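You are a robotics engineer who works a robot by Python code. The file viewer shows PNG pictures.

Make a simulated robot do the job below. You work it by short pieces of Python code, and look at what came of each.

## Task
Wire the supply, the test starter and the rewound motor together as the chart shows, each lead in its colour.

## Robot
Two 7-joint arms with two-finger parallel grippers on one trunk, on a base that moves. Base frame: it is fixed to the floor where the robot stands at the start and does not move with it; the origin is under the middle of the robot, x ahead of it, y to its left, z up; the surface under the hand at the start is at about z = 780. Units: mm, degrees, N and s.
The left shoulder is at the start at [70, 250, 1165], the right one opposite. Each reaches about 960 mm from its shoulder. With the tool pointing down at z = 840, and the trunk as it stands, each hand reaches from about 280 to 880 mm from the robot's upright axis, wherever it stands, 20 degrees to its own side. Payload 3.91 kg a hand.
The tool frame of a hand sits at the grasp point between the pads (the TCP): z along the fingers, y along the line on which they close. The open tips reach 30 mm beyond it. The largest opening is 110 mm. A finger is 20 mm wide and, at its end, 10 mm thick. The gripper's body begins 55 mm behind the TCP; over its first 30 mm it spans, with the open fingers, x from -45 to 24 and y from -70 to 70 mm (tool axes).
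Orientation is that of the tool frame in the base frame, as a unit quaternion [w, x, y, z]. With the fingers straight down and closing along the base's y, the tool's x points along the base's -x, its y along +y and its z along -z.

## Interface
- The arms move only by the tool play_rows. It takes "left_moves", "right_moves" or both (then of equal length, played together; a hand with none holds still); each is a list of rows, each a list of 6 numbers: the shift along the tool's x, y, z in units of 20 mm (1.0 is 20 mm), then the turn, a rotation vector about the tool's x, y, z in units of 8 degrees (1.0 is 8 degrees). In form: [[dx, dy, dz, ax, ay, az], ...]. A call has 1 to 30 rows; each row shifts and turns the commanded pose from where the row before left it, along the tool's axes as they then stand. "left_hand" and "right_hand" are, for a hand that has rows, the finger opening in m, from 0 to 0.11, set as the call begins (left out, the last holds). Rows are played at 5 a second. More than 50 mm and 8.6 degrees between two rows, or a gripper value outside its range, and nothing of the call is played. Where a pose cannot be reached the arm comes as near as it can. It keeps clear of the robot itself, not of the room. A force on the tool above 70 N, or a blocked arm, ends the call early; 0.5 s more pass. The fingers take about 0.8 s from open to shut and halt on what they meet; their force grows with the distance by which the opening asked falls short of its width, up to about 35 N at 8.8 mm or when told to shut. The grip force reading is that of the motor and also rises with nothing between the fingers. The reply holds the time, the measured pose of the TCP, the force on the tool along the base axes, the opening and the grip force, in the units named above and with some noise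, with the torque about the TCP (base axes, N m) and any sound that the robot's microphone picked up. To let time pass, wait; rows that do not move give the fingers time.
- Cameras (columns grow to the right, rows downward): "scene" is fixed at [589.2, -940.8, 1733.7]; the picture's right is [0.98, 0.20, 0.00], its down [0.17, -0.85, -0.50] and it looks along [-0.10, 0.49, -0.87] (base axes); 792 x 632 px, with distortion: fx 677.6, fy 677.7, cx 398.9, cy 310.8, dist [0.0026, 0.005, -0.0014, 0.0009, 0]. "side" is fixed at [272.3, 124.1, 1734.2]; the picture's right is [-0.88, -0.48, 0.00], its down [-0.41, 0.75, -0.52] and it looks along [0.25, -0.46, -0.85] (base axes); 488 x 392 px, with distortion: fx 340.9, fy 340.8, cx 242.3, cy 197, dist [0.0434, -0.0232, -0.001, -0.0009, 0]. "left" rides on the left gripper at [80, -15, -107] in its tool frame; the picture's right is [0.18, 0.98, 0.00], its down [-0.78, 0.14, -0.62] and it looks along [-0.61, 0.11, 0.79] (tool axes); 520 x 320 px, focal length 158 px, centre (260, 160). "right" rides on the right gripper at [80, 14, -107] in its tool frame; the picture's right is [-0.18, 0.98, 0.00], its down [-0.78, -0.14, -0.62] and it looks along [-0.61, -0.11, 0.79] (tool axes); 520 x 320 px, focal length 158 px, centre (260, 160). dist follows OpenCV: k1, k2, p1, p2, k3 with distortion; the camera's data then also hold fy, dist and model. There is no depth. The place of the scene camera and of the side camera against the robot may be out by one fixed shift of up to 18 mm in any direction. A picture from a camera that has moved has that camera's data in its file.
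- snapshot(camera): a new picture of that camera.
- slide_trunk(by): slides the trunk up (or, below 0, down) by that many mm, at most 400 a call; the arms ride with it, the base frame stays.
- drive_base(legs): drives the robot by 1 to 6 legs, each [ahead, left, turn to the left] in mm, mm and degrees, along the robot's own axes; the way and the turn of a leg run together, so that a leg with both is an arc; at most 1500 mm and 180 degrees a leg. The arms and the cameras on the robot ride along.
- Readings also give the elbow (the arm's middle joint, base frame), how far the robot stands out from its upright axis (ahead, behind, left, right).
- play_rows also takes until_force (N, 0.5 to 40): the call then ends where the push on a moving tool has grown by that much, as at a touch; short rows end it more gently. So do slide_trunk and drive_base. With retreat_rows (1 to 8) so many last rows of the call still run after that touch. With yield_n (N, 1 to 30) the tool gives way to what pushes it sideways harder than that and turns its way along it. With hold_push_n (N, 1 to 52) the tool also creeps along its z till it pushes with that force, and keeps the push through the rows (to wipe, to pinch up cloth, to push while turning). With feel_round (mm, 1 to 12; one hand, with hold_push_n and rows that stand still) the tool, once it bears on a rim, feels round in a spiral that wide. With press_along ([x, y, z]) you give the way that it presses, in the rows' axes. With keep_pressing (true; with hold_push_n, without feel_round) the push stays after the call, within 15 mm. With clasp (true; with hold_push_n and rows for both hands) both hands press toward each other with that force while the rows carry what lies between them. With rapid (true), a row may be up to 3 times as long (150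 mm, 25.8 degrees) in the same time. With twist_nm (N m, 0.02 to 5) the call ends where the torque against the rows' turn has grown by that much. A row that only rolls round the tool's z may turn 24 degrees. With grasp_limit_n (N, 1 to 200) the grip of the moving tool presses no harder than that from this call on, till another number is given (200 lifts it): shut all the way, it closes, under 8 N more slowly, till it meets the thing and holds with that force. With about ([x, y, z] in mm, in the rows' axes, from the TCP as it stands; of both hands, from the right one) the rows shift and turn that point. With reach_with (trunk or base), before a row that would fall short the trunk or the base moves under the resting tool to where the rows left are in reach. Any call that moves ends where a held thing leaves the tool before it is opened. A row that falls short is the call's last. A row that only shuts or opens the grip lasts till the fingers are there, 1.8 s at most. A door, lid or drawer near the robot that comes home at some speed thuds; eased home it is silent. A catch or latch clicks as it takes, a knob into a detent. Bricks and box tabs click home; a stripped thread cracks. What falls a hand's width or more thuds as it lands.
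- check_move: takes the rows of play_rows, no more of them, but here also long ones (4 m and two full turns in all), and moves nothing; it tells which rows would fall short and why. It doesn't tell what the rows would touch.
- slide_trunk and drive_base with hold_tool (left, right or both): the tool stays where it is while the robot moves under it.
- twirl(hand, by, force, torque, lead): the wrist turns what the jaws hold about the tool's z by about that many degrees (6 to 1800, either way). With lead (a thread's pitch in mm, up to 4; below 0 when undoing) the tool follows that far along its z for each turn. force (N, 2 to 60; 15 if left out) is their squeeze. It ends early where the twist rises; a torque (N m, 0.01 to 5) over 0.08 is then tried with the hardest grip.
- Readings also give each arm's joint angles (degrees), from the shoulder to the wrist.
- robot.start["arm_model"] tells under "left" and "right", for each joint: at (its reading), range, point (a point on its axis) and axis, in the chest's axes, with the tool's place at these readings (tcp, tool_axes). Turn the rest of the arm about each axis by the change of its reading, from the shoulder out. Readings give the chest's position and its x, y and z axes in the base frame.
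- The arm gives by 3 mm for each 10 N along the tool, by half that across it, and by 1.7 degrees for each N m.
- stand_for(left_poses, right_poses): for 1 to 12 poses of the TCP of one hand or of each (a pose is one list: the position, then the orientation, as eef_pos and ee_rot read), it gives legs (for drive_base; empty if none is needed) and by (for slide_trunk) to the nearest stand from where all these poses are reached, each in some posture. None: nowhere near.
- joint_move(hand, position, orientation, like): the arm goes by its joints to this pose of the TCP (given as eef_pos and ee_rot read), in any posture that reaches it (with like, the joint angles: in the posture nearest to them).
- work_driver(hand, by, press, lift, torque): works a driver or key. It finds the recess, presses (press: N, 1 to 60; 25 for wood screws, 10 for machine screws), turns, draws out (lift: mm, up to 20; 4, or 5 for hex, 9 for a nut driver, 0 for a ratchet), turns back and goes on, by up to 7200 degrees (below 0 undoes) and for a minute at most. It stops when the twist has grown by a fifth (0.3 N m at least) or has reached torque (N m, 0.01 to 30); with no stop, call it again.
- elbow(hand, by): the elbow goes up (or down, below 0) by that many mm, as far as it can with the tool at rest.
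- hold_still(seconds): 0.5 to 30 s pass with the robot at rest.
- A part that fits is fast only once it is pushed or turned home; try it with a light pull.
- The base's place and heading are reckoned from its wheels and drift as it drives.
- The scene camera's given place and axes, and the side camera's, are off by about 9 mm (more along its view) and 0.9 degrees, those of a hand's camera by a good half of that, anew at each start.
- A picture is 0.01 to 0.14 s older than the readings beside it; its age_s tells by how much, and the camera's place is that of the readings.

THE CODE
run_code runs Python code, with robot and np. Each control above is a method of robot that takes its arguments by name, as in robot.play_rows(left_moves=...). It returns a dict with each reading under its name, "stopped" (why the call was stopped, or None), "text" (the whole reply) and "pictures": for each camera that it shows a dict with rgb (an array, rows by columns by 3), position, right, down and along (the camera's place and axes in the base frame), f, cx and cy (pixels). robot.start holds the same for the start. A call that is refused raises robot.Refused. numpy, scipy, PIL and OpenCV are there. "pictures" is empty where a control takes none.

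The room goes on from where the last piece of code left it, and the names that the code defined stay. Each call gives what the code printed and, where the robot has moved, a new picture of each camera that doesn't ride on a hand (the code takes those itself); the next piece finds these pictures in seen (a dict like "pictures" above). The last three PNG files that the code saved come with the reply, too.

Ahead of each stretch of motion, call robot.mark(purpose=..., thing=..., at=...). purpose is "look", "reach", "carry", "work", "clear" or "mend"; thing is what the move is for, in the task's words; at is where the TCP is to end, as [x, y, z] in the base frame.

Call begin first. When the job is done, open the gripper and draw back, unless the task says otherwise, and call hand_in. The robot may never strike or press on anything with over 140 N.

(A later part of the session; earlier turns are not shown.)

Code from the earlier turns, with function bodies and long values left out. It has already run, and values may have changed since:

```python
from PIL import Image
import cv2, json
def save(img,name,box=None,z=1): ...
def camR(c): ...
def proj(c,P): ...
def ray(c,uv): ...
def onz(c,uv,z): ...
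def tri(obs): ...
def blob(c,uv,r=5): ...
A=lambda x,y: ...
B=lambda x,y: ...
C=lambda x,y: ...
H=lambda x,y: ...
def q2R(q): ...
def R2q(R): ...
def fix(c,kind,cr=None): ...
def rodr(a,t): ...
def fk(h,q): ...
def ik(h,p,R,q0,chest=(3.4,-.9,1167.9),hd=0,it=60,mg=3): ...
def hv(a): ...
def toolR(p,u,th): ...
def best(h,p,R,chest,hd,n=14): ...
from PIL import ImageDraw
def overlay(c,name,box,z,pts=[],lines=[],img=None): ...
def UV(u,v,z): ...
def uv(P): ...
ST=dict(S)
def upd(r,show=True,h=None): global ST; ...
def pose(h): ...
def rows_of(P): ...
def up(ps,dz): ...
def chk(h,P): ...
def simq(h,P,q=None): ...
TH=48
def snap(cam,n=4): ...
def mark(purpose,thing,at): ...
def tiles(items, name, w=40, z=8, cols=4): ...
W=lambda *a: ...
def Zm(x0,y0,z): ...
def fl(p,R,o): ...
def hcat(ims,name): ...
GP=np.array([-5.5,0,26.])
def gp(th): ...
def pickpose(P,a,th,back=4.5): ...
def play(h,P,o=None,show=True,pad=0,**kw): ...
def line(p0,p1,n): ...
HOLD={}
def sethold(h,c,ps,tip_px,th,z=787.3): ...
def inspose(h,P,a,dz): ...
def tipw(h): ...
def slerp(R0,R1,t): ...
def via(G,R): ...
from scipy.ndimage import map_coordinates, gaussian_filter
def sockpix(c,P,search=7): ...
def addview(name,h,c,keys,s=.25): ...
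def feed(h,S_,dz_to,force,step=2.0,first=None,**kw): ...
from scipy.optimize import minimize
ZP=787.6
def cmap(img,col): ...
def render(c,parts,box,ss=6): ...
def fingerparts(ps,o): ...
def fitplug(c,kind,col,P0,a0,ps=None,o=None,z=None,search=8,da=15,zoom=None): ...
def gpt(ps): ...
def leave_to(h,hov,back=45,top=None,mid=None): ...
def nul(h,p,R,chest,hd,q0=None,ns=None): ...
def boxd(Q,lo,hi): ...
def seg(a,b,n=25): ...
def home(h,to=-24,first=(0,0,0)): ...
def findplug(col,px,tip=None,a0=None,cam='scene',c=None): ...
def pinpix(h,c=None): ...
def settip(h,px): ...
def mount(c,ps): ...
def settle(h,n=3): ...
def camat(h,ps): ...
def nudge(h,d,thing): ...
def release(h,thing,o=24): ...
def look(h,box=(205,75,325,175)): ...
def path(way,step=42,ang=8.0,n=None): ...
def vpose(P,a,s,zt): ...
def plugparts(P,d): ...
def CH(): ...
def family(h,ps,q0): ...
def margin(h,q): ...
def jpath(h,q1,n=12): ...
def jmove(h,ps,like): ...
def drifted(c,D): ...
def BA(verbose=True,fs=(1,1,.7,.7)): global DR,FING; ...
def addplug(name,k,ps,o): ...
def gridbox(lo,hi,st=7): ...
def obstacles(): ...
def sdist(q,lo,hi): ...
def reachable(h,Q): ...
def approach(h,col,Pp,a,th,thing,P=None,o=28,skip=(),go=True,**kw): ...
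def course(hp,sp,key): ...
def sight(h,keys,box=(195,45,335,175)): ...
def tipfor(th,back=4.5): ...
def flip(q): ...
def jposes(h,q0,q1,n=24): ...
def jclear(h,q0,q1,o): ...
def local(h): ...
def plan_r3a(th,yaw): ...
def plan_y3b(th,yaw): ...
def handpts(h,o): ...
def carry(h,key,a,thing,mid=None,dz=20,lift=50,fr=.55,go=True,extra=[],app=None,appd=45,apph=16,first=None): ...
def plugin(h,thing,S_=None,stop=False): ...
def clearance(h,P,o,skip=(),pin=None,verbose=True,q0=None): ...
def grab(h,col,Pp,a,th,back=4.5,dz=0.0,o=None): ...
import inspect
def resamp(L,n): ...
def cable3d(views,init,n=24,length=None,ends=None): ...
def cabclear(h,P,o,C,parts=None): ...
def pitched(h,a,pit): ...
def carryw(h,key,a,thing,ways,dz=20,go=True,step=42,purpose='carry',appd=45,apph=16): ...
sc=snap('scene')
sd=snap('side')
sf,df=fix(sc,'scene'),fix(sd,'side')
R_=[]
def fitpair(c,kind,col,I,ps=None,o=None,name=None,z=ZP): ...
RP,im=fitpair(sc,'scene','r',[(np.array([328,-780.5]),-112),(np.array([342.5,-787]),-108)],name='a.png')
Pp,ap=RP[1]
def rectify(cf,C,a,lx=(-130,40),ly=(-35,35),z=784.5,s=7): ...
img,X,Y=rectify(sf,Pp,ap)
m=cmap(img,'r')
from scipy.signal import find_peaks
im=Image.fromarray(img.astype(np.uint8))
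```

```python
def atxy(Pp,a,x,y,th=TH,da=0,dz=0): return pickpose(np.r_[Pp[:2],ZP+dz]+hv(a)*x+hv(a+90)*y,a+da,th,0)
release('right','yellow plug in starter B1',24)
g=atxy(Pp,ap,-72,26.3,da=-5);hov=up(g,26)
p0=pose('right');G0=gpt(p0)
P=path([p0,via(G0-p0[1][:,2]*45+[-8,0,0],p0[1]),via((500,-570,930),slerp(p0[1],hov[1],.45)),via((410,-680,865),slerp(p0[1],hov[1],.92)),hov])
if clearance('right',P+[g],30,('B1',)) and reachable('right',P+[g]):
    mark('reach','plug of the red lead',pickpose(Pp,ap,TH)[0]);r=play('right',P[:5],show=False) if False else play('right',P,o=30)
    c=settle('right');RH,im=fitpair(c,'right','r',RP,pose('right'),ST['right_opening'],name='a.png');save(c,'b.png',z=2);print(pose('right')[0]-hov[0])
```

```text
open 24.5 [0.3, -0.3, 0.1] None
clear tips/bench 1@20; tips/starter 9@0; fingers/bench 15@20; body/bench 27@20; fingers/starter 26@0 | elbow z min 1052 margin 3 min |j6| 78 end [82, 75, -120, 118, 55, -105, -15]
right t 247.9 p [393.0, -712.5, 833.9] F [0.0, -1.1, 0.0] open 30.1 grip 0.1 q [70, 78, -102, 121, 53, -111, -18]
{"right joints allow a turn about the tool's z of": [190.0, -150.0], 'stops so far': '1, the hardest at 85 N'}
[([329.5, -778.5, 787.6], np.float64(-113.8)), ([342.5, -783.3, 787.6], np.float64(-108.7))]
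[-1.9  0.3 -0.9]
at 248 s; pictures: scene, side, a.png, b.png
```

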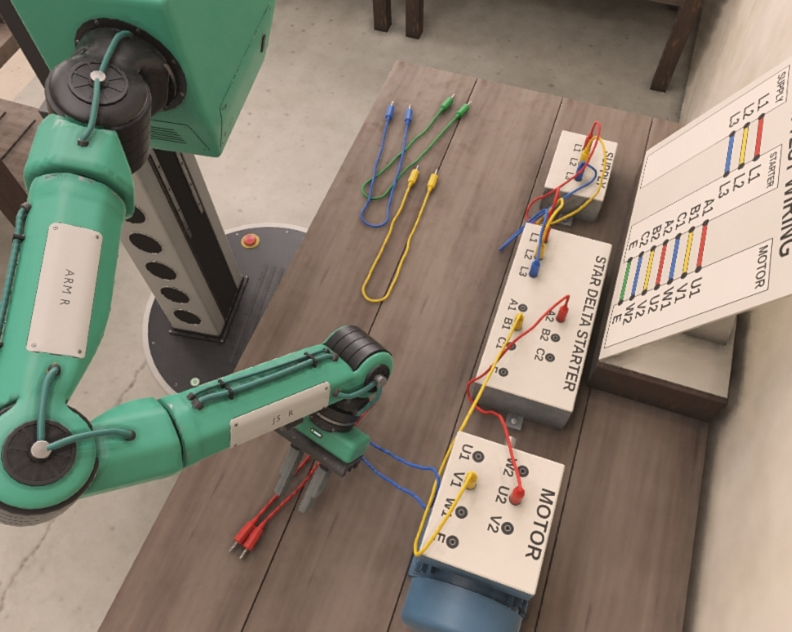

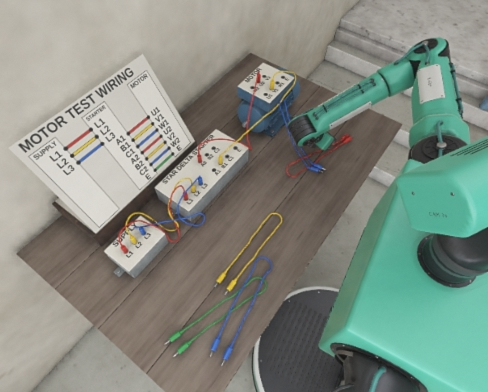

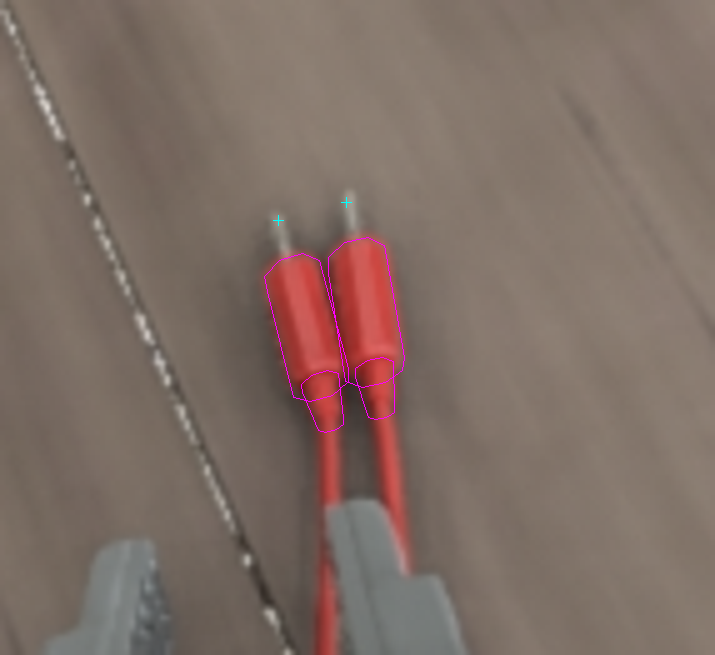

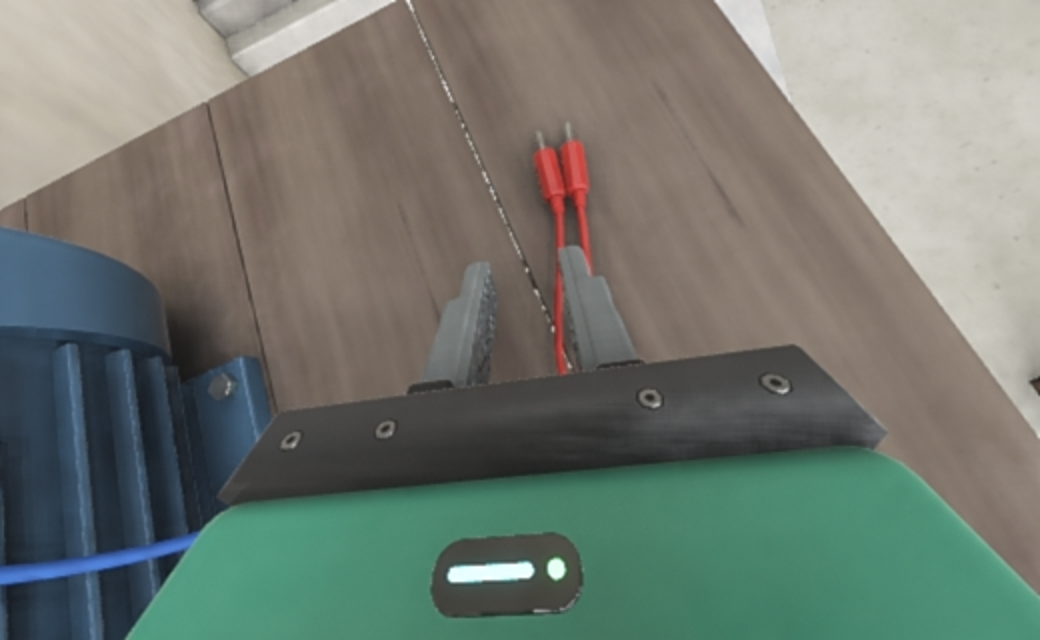

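```python
img,X,Y=rectify(fix(c,'right'),Pp,ap);m=cmap(img,'r')
for x in (-38,-46,-54,-62,-70,-78):
    pr=gaussian_filter(m[:,np.abs(X-x)<1.5].mean(1),4);pk=find_peaks(pr,height=.3,prominence=.2)[0];print(x,Y[pk].round(1))
p0=pose('right');g0=atxy(Pp,ap,-72,26.0,da=-5,dz=-.4)
P1=path([p0,up(g0,10),g0],step=14)
P2=path([g0,atxy(Pp,ap,-58,7,da=-4,dz=-.2),atxy(Pp,ap,-37,-8,da=-2,dz=.8)],step=14)
P=P1+P2[1:]
if clearance('right',P,36) and reachable('right',P):
    mark('mend','two red plugs lying together',P[-1][0]);r=play('right',P,o=36)
    c=settle('right');save(c,'b.png',(160,40,380,200),5)
```

```text
-38 [  2.7 -11. ]
-46 [-9.7]
-54 [  8. -10.]
-62 [9.4]
-70 [11.3]
-78 [13.3]
clear tips/bench 1@5; fingers/bench 14@5; body/bench 27@5; forearm/motor body 101@5; body/motor body 100@3 | elbow z min 1113 margin 4 min |j6| 105 end [66, 83, -106, 124, 47, -105, -20]
right t 250.6 p [351.2, -734.7, 809.4] F [-0.7, 0.5, 0.2] open 36.0 grip 0.1 q [65, 83, -105, 124, 46, -105, -20]
{"right joints allow a turn about the tool's z of": [190.0, -150.0], 'stops so far': '1, the hardest at 85 N'}
at 252 s; pictures: scene, side, b.png
```

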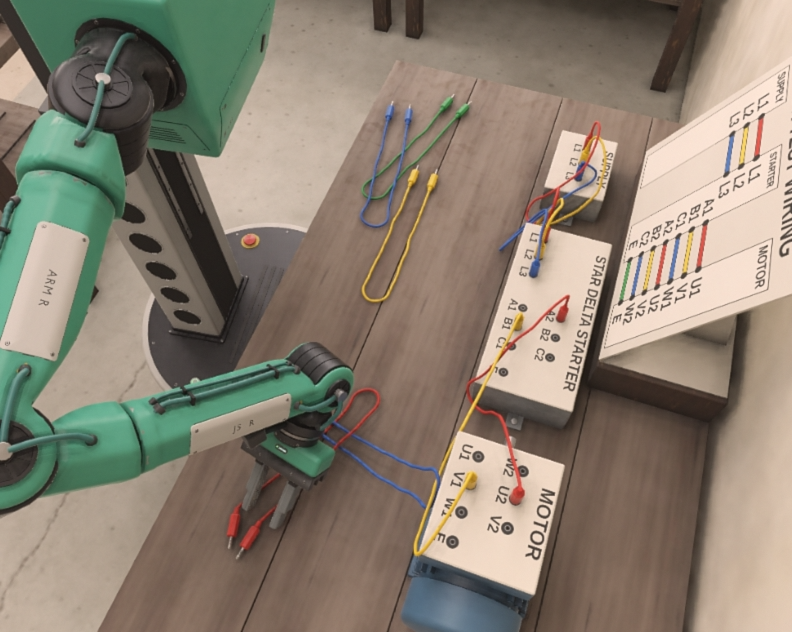

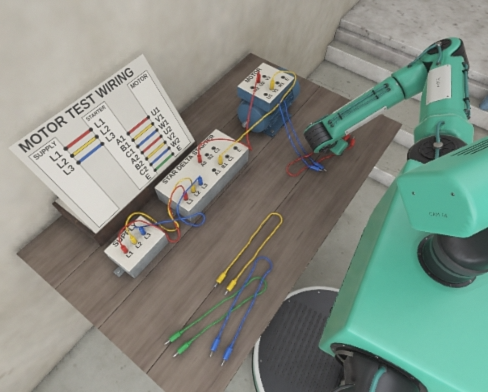

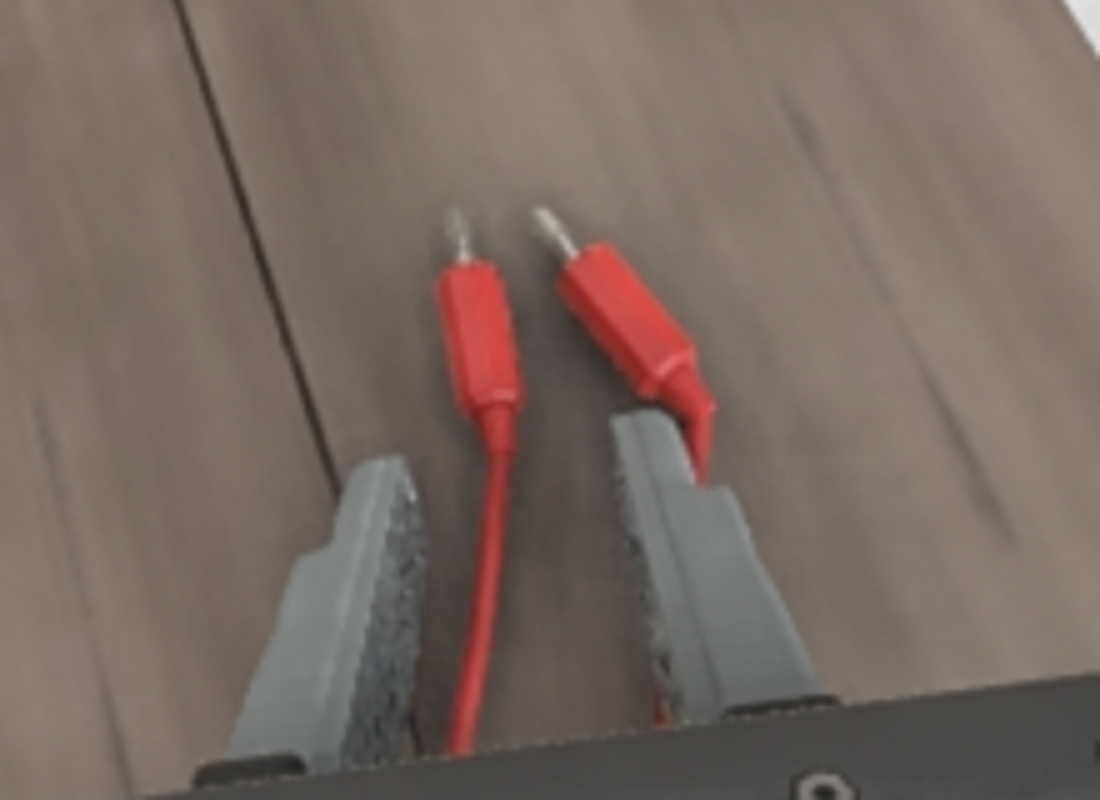

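```python
RH,im=fitpair(c,'right','r',[(Pp+hv(ap+90)*-25,ap+28),(Pp,ap)],pose('right'),ST['right_opening'],name='a.png')
Ph,ah=RH[1]
p0=pose('right');g=atxy(Ph,ah,-4.5,0,dz=-.2)
P=path([p0,atxy(Ph,ah,-29,-1.5,dz=.6),g],step=13)
if clearance('right',P,21) and abs(ah-ap)<8:
    mark('reach','plug of the red lead',g[0]);r=play('right',P,o=21)
    c=settle('right');save(c,'b.png',(160,40,380,200),5)
    RH,im=fitpair(c,'right','r',[(RH[0][0]+hv(ap+90)*-4,RH[0][1]-10),(Ph,ah)],pose('right'),ST['right_opening'],name='c.png');print(pose('right')[0]-g[0])
```

```text
[([311.1, -774.0, 787.6], np.float64(-84.2)), ([337.8, -785.3, 787.6], np.float64(-108.1))]
clear tips/bench 1@6; fingers/bench 15@6; body/bench 27@6; forearm/bench 111@6; camera/bench 134@6 | elbow z min 1129 margin 9 min |j6| 101 end [65, 87, -105, 122, 43, -101, -25]
right t 253.0 p [343.5, -767.4, 807.3] F [0.2, -0.9, 0.8] open 21.3 grip 0.1 q [64, 88, -105, 123, 42, -100, -25]
{"right joints allow a turn about the tool's z of": [190.0, -140.0], 'stops so far': '1, the hardest at 85 N'}
[([310.4, -773.2, 787.6], np.float64(-85.8)), ([336.7, -783.6, 787.6], np.float64(-106.9))]
[-0.6  1.8 -1. ]
at 253 s; pictures: scene, side, a.png, b.png, c.png
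```

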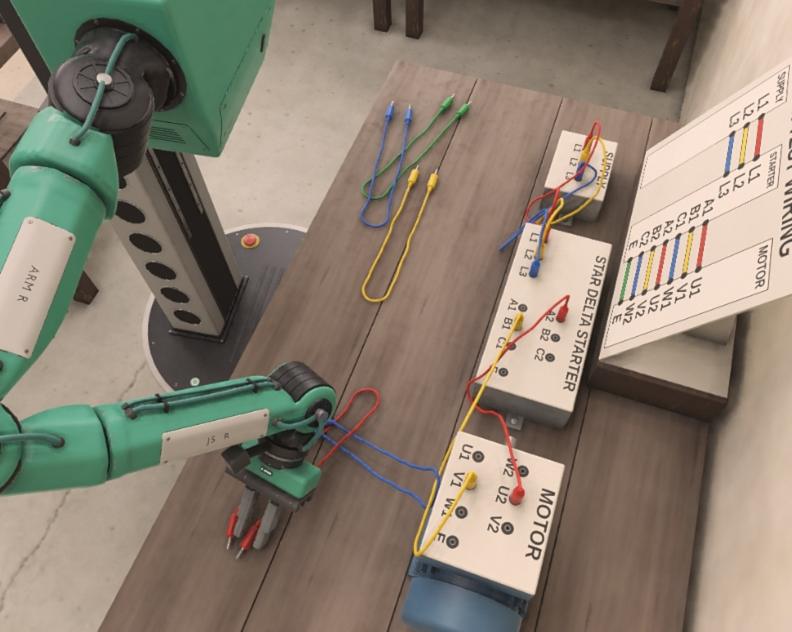

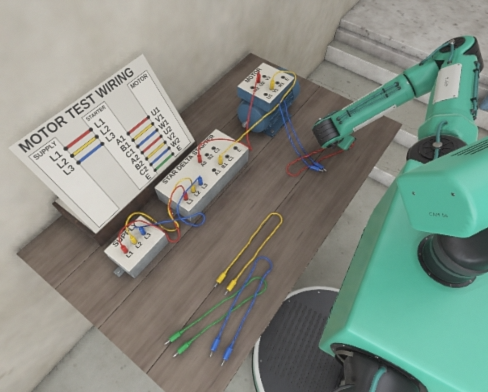

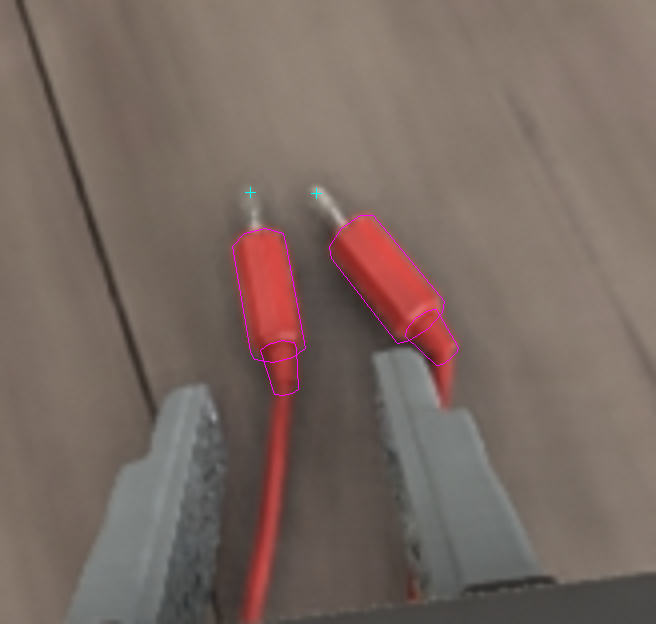

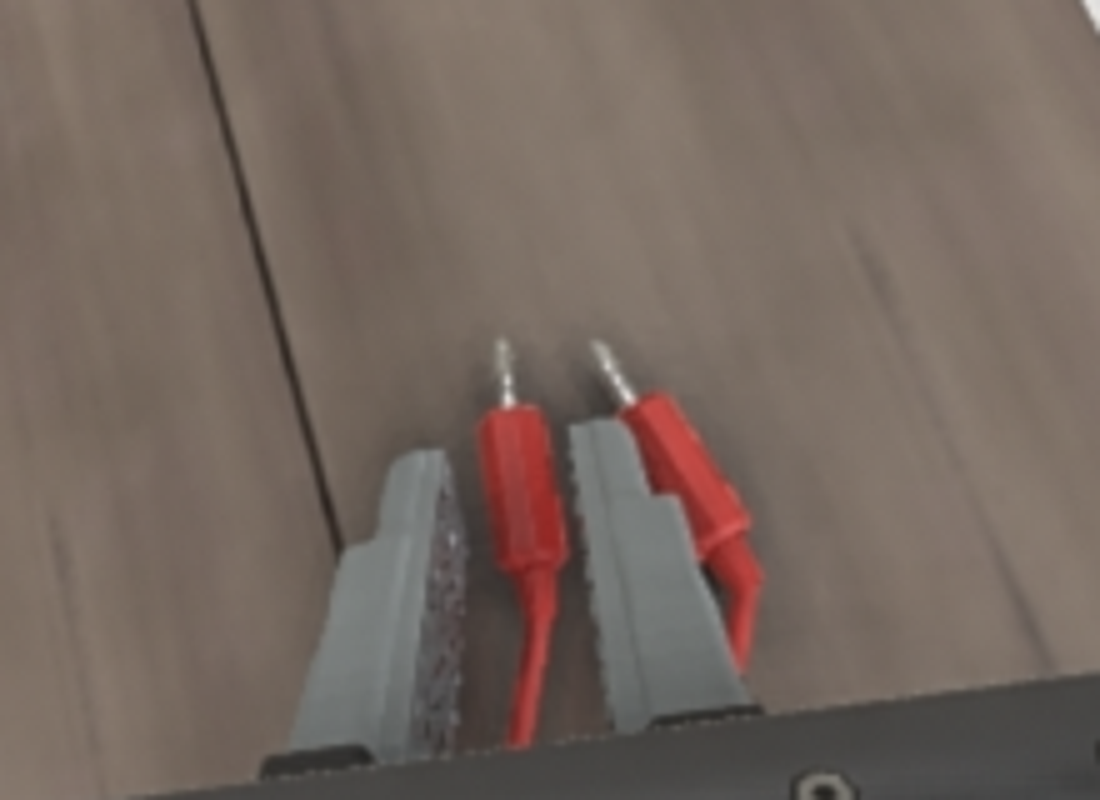

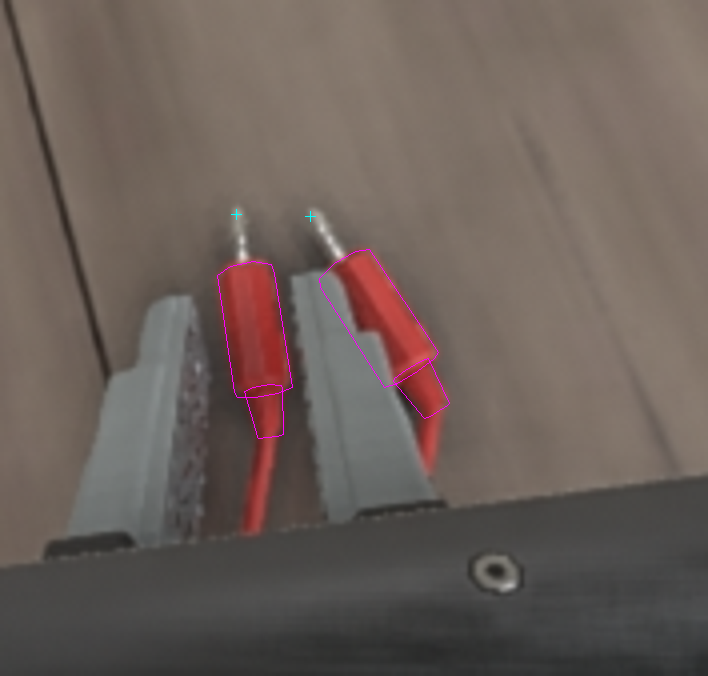

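```python
def shut(h,col,Pp,a,th):
    z0=pose(h)[0][2]
    r=upd(robot.play_rows(**{h+'_moves':[[0]*6],h+'_hand':0.0}),False);z2=r[h+'_eef_pos'][2]
    c=settle(h);ps=pose(h);zp=ZP-((z0+z2+ps[0][2])/3-ps[0][2]);print('open',r[h+'_opening'],'F',r[h+'_mean force'],'z',z0,z2,ps[0][2])
    P,aa,im=fitplug(c,h,col,np.array(Pp[:2]),a,ps,ST[h+'_opening']+1,search=1,da=2,z=zp)
    t=ps[1].T@(P+hv(aa)*30.8-ps[0]);print('tip in tool',t,'dir off',aa-a);t[1]=-.3
    HOLD[h]=dict(tip=t,th=th,col=col,c=c,ps=ps,zp=zp);im.save('c.png');return 10.3<r[h+'_opening']<13.2
print(shut('right','r',RH[1][0],RH[1][1],TH))
sd=snap('side');df=fix(sd,'side');overlay(df,'b.png',(260,100,370,200),9)
```

```text
open 11.7 F [0.14, -0.01, 0.26] z 808.1840143000302 808.5 807.7698315568646
right r plug [ 338.1 -785.1  787.2] dir -107.4 fill 0.98
tip in tool [19.1 -0.4 51.8] dir off -0.49694267865838526
True
at 254 s; pictures: scene, side, c.png, b.png
```

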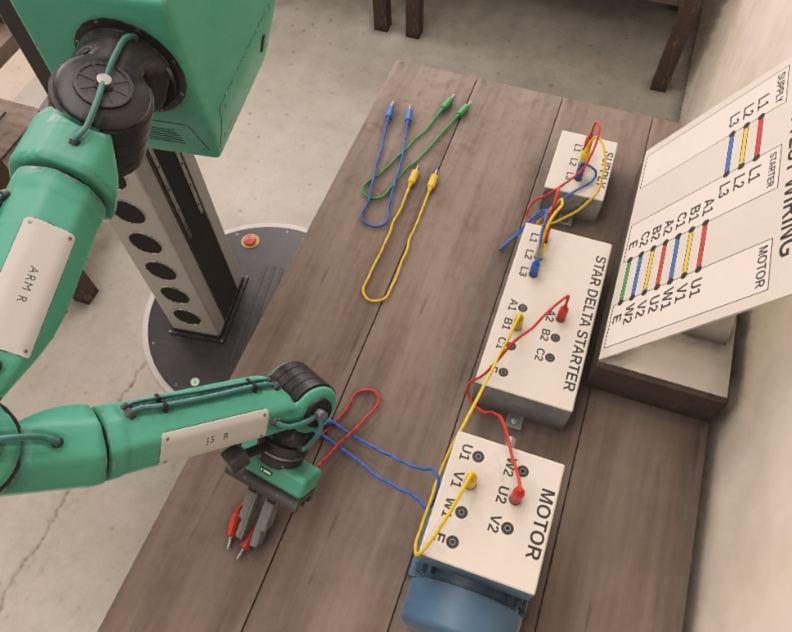

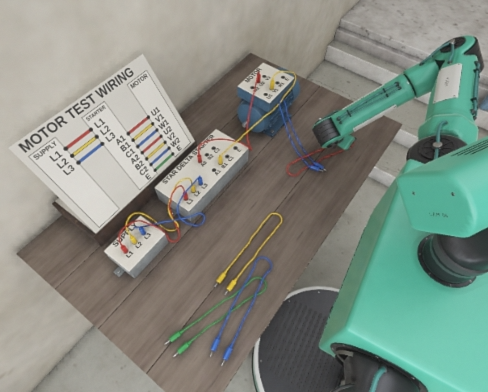

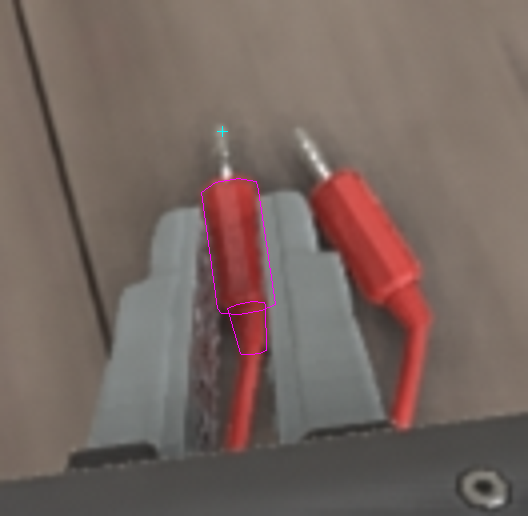

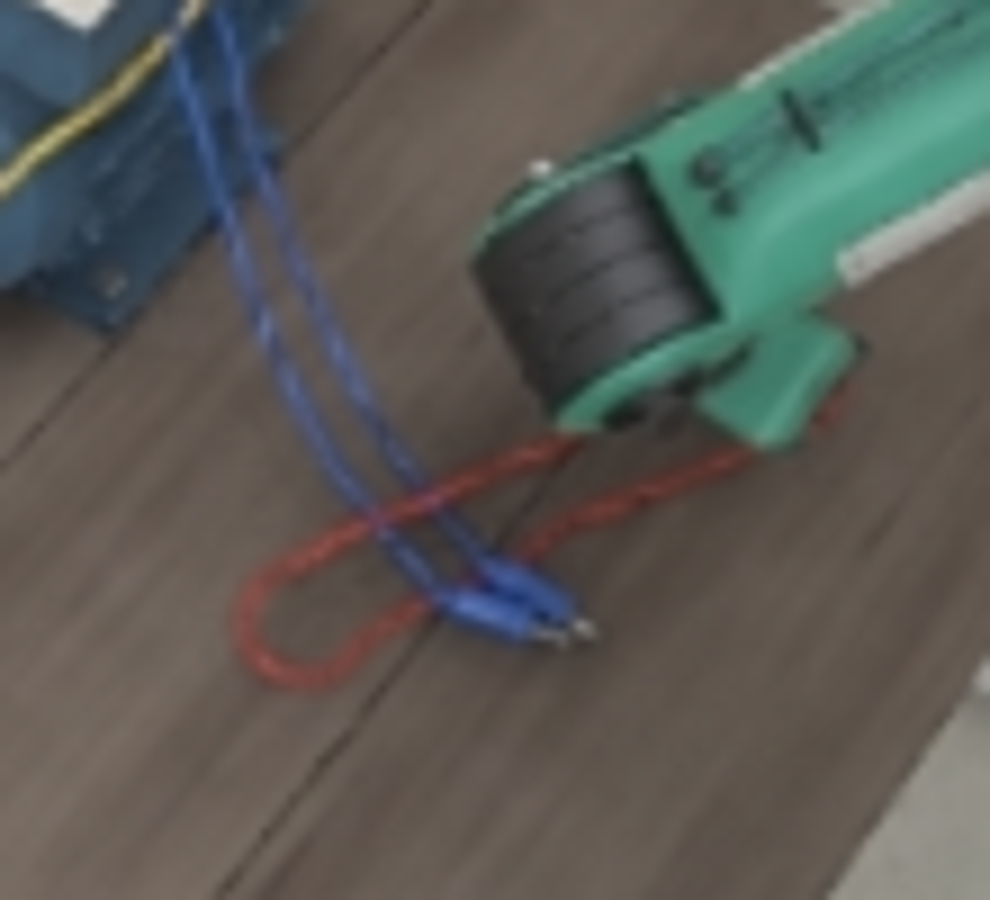

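```python
G0=gpt(pose('right'))
W=[(G0+[6,8,45],.03),((385,-700,910),.2),((455,-575,965),.5),((545,-450,940),.85)]
if carryw('right','A1',176,'red lead to starter A1',W):
    sight('right',['A1','C1','E','B2','C2'])
```

```text
clear plug/bench 6@0; fingers/bench 13@0; tips/bench 12@1; tips/neck B1 14@20; body/bench 26@0 | elbow z min 1081 margin 5 min |j6| 79 end [72, 52, -86, 123, 34, -79, 80]
20 rows
right t 258.5 p [632.5, -395.3, 921.8] F [-0.3, -0.6, 0.6] open 11.6 grip 35.5 q [73, 52, -87, 124, 34, -78, 81]
{"right joints allow a turn about the tool's z of": [170.0, -290.0], 'stops so far': '1, the hardest at 85 N'}
A1 shift [-1.  -0.5] contrast 129 r 6.8 sd 0.11
C1 shift [-1.7 -0.5] contrast 117 r 6.8 sd 0.10
E shift [-2.1 -0.5] contrast 113 r 6.8 sd 0.13
B2 shift [-0.5 -0.3] contrast 52 r 6.4 sd 0.37
C2 shift [-1.2 -0.1] contrast 89 r 6.6 sd 0.22
pin px [258.4 107.8] tip in tool [19.7 -0.7 52.5] cost 31.8
pin fit taken
tip-socket [-0.9 -0.7 19.4] drift [-0.5  1.  -0.3]
at 259 s; pictures: scene, side, a.png, b.png
```

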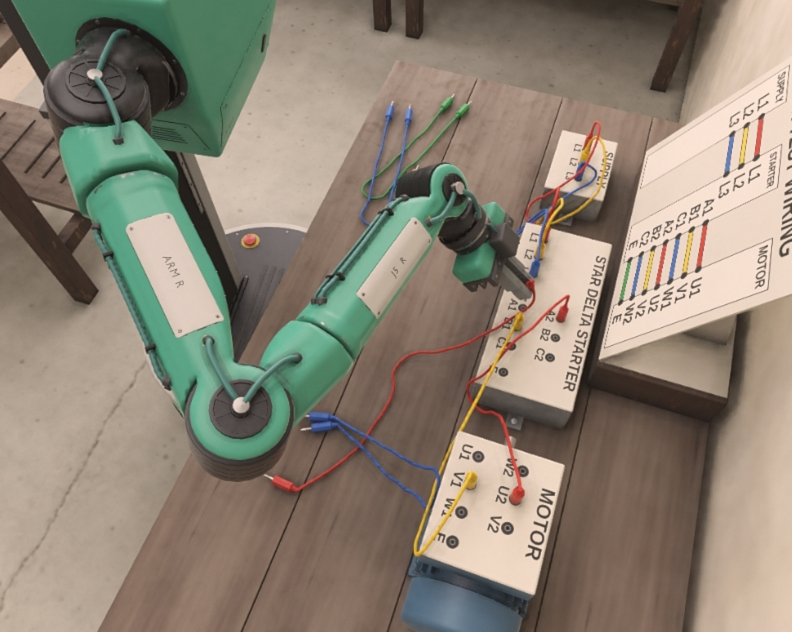

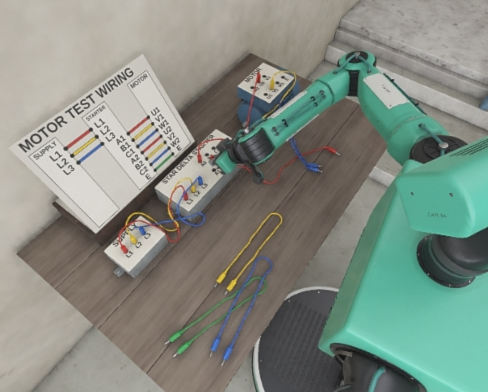

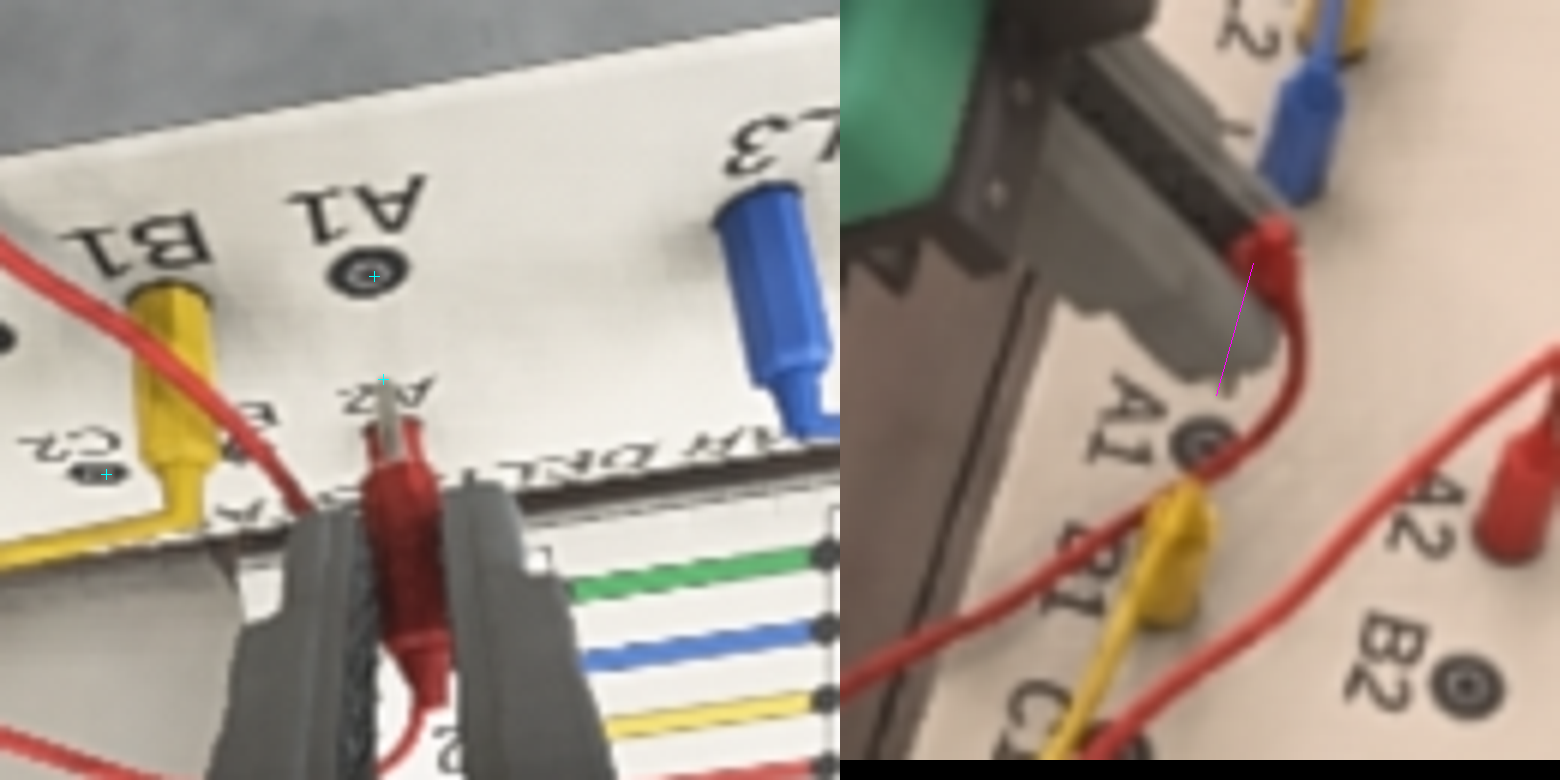

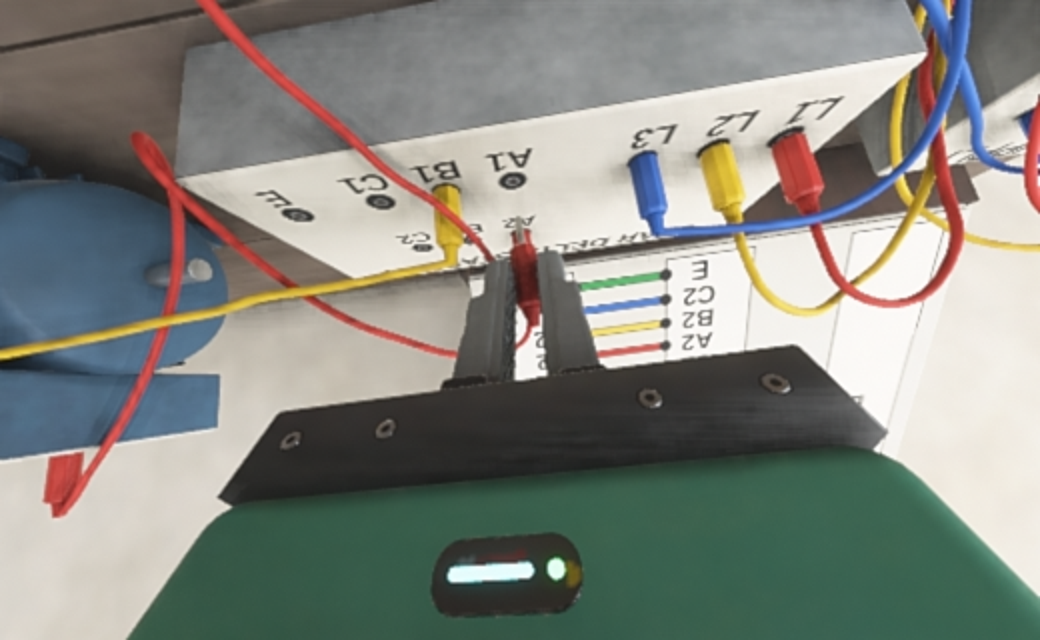

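```python
print(plugin('right','red plug into starter A1'));look('right')
sc=snap('scene');sf=fix(sc,'scene');overlay(sf,'b.png',(240,330,480,570),5)
```

```text
socket offset [-1.6 -0.7  0.2] res 0.3
above [0.5 0.  4.8] side shift [0.4 0.7 0.4]
tip-socket [ 0.6 -2.4 -7.6]
F [-0.3  0.4  2.6] None
tip-socket [  0.2  -1.9 -16.2]
F [-1.1, -1.2, 18.2] heard snap None
pull [1.73, 2.28, -1.91] tip-socket [  1.3  -1.1 -16.4] heard None
True
at 264 s; pictures: scene, side, a.png, b.png
```

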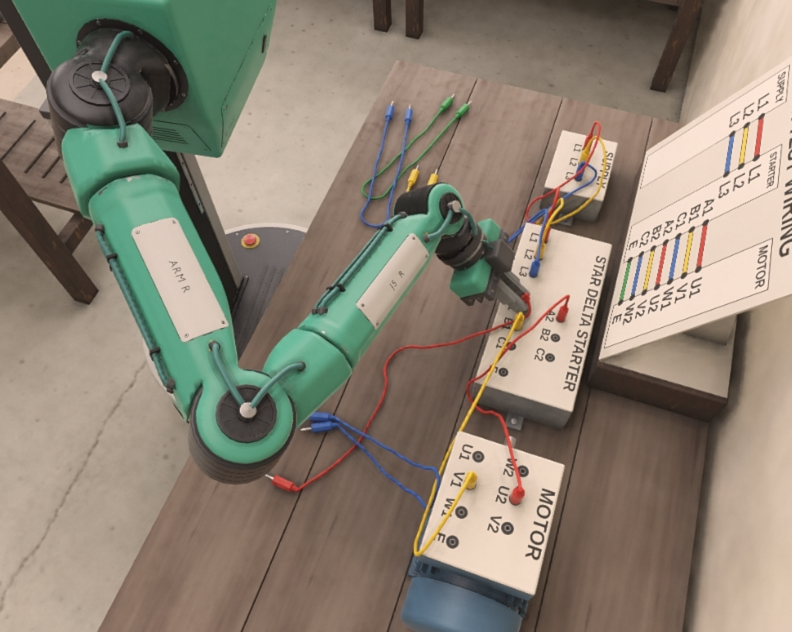

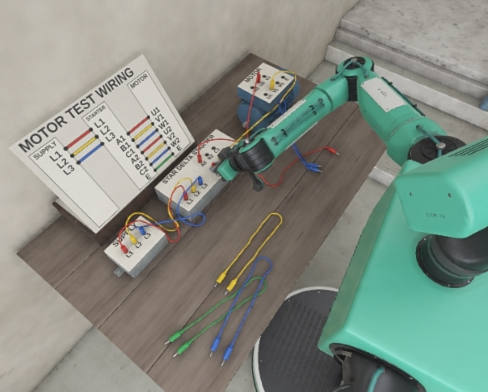

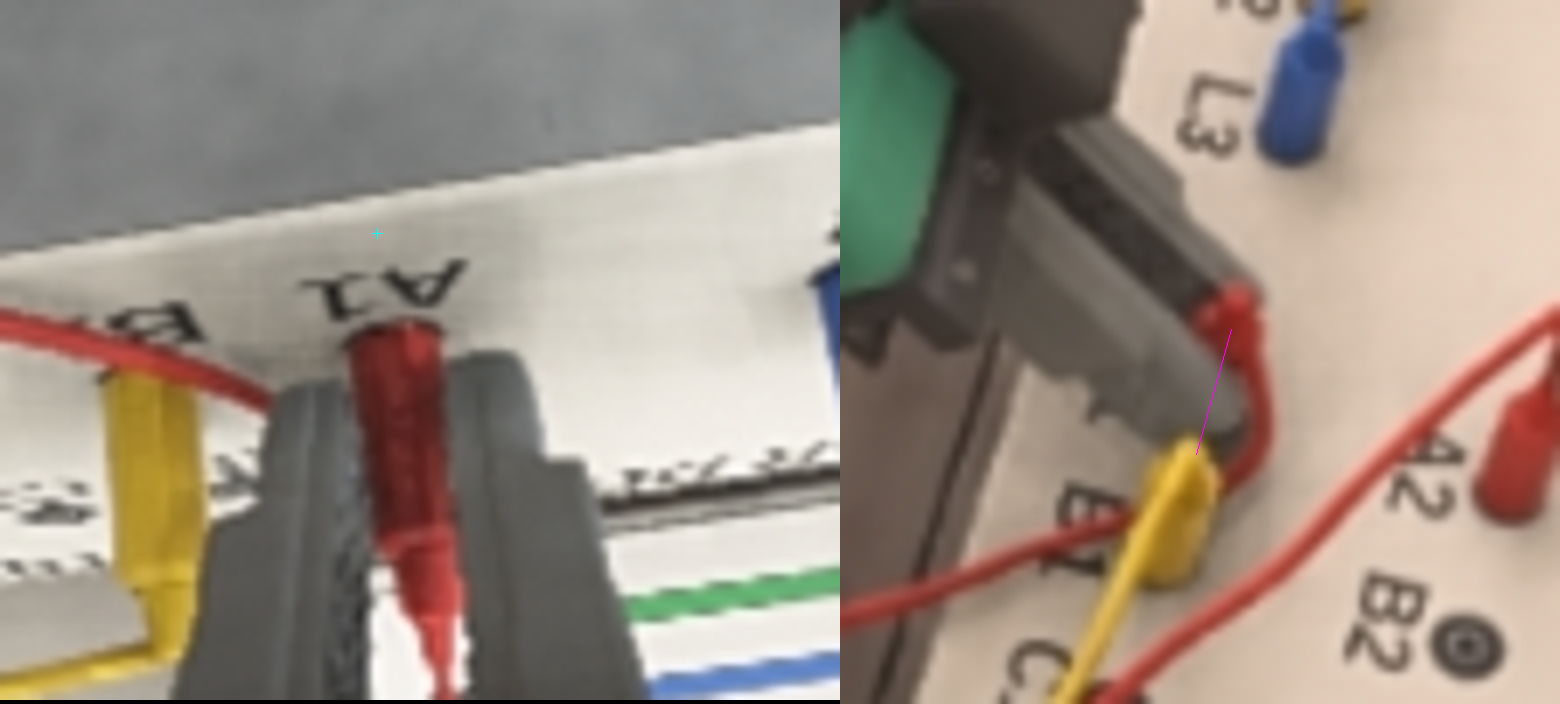

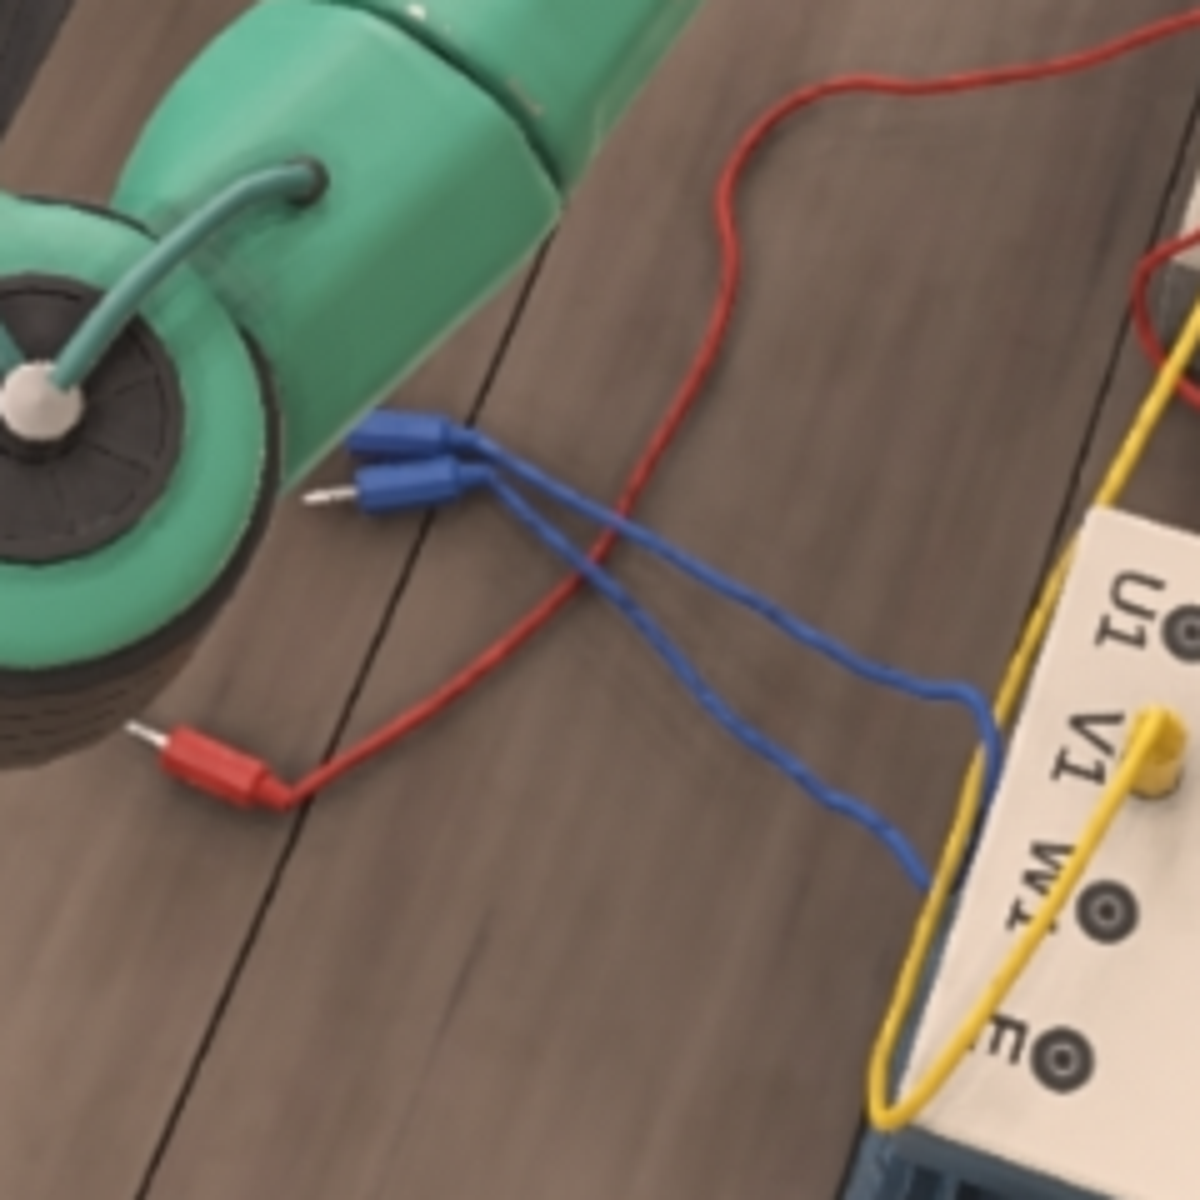

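```python
I=[]
for px,tp in(((320,416.5),(299,416)),((321,427),(301,430))):
    P0=onz(sf,px,ZP);d=onz(sf,tp,ZP)-P0;I.append((P0,np.degrees(np.arctan2(d[1],d[0]))%360))
print(I)
BP,im=fitpair(sc,'scene','b',I,name='a.png')
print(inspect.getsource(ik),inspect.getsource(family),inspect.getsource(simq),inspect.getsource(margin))
print([j['range'] for j in robot.start['arm_model']['right']['joints']] if 'joints' in robot.start['arm_model']['right'] else robot.start['arm_model']['right'])
```

```text
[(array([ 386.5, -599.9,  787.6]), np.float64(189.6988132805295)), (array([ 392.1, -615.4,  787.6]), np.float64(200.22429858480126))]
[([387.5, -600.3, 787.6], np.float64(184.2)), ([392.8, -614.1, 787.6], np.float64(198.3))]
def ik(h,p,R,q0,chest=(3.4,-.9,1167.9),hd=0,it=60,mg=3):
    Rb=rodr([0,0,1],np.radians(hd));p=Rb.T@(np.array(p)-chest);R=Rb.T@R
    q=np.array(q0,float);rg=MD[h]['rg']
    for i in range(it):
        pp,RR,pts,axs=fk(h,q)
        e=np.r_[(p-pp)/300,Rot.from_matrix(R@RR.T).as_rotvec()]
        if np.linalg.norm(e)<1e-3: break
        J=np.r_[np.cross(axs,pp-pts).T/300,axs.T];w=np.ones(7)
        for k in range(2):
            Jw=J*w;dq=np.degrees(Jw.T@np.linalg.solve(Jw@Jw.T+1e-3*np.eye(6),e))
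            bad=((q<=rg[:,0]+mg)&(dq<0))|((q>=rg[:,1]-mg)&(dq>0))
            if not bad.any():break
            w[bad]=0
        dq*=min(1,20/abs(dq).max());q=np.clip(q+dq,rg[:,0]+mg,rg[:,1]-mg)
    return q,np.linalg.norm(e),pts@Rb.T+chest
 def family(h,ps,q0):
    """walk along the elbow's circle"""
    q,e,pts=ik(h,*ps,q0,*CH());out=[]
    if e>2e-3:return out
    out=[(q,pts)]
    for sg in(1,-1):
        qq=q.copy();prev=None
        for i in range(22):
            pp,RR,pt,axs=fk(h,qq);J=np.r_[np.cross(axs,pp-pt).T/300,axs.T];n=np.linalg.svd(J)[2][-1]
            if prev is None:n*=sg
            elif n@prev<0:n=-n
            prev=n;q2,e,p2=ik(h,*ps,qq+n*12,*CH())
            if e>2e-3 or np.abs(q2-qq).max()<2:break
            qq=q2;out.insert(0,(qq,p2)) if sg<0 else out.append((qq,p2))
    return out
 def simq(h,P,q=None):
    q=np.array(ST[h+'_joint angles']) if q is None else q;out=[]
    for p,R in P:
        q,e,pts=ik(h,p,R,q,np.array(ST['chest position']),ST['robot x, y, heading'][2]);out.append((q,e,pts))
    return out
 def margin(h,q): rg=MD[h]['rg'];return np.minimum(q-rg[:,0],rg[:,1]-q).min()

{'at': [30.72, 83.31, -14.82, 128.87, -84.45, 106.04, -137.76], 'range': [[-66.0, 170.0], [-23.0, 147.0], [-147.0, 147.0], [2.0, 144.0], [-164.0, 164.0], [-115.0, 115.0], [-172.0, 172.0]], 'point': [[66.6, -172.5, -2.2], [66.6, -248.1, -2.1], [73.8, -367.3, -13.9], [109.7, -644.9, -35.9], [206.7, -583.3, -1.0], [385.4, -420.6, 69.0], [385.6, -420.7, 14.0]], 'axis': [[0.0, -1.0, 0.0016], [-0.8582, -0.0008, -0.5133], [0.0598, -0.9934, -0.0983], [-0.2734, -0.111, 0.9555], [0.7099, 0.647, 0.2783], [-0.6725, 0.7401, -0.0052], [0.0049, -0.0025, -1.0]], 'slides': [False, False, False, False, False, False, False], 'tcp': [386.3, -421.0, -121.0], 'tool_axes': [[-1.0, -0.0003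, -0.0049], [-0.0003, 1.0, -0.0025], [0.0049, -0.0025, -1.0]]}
at 264 s; pictures: a.png
```

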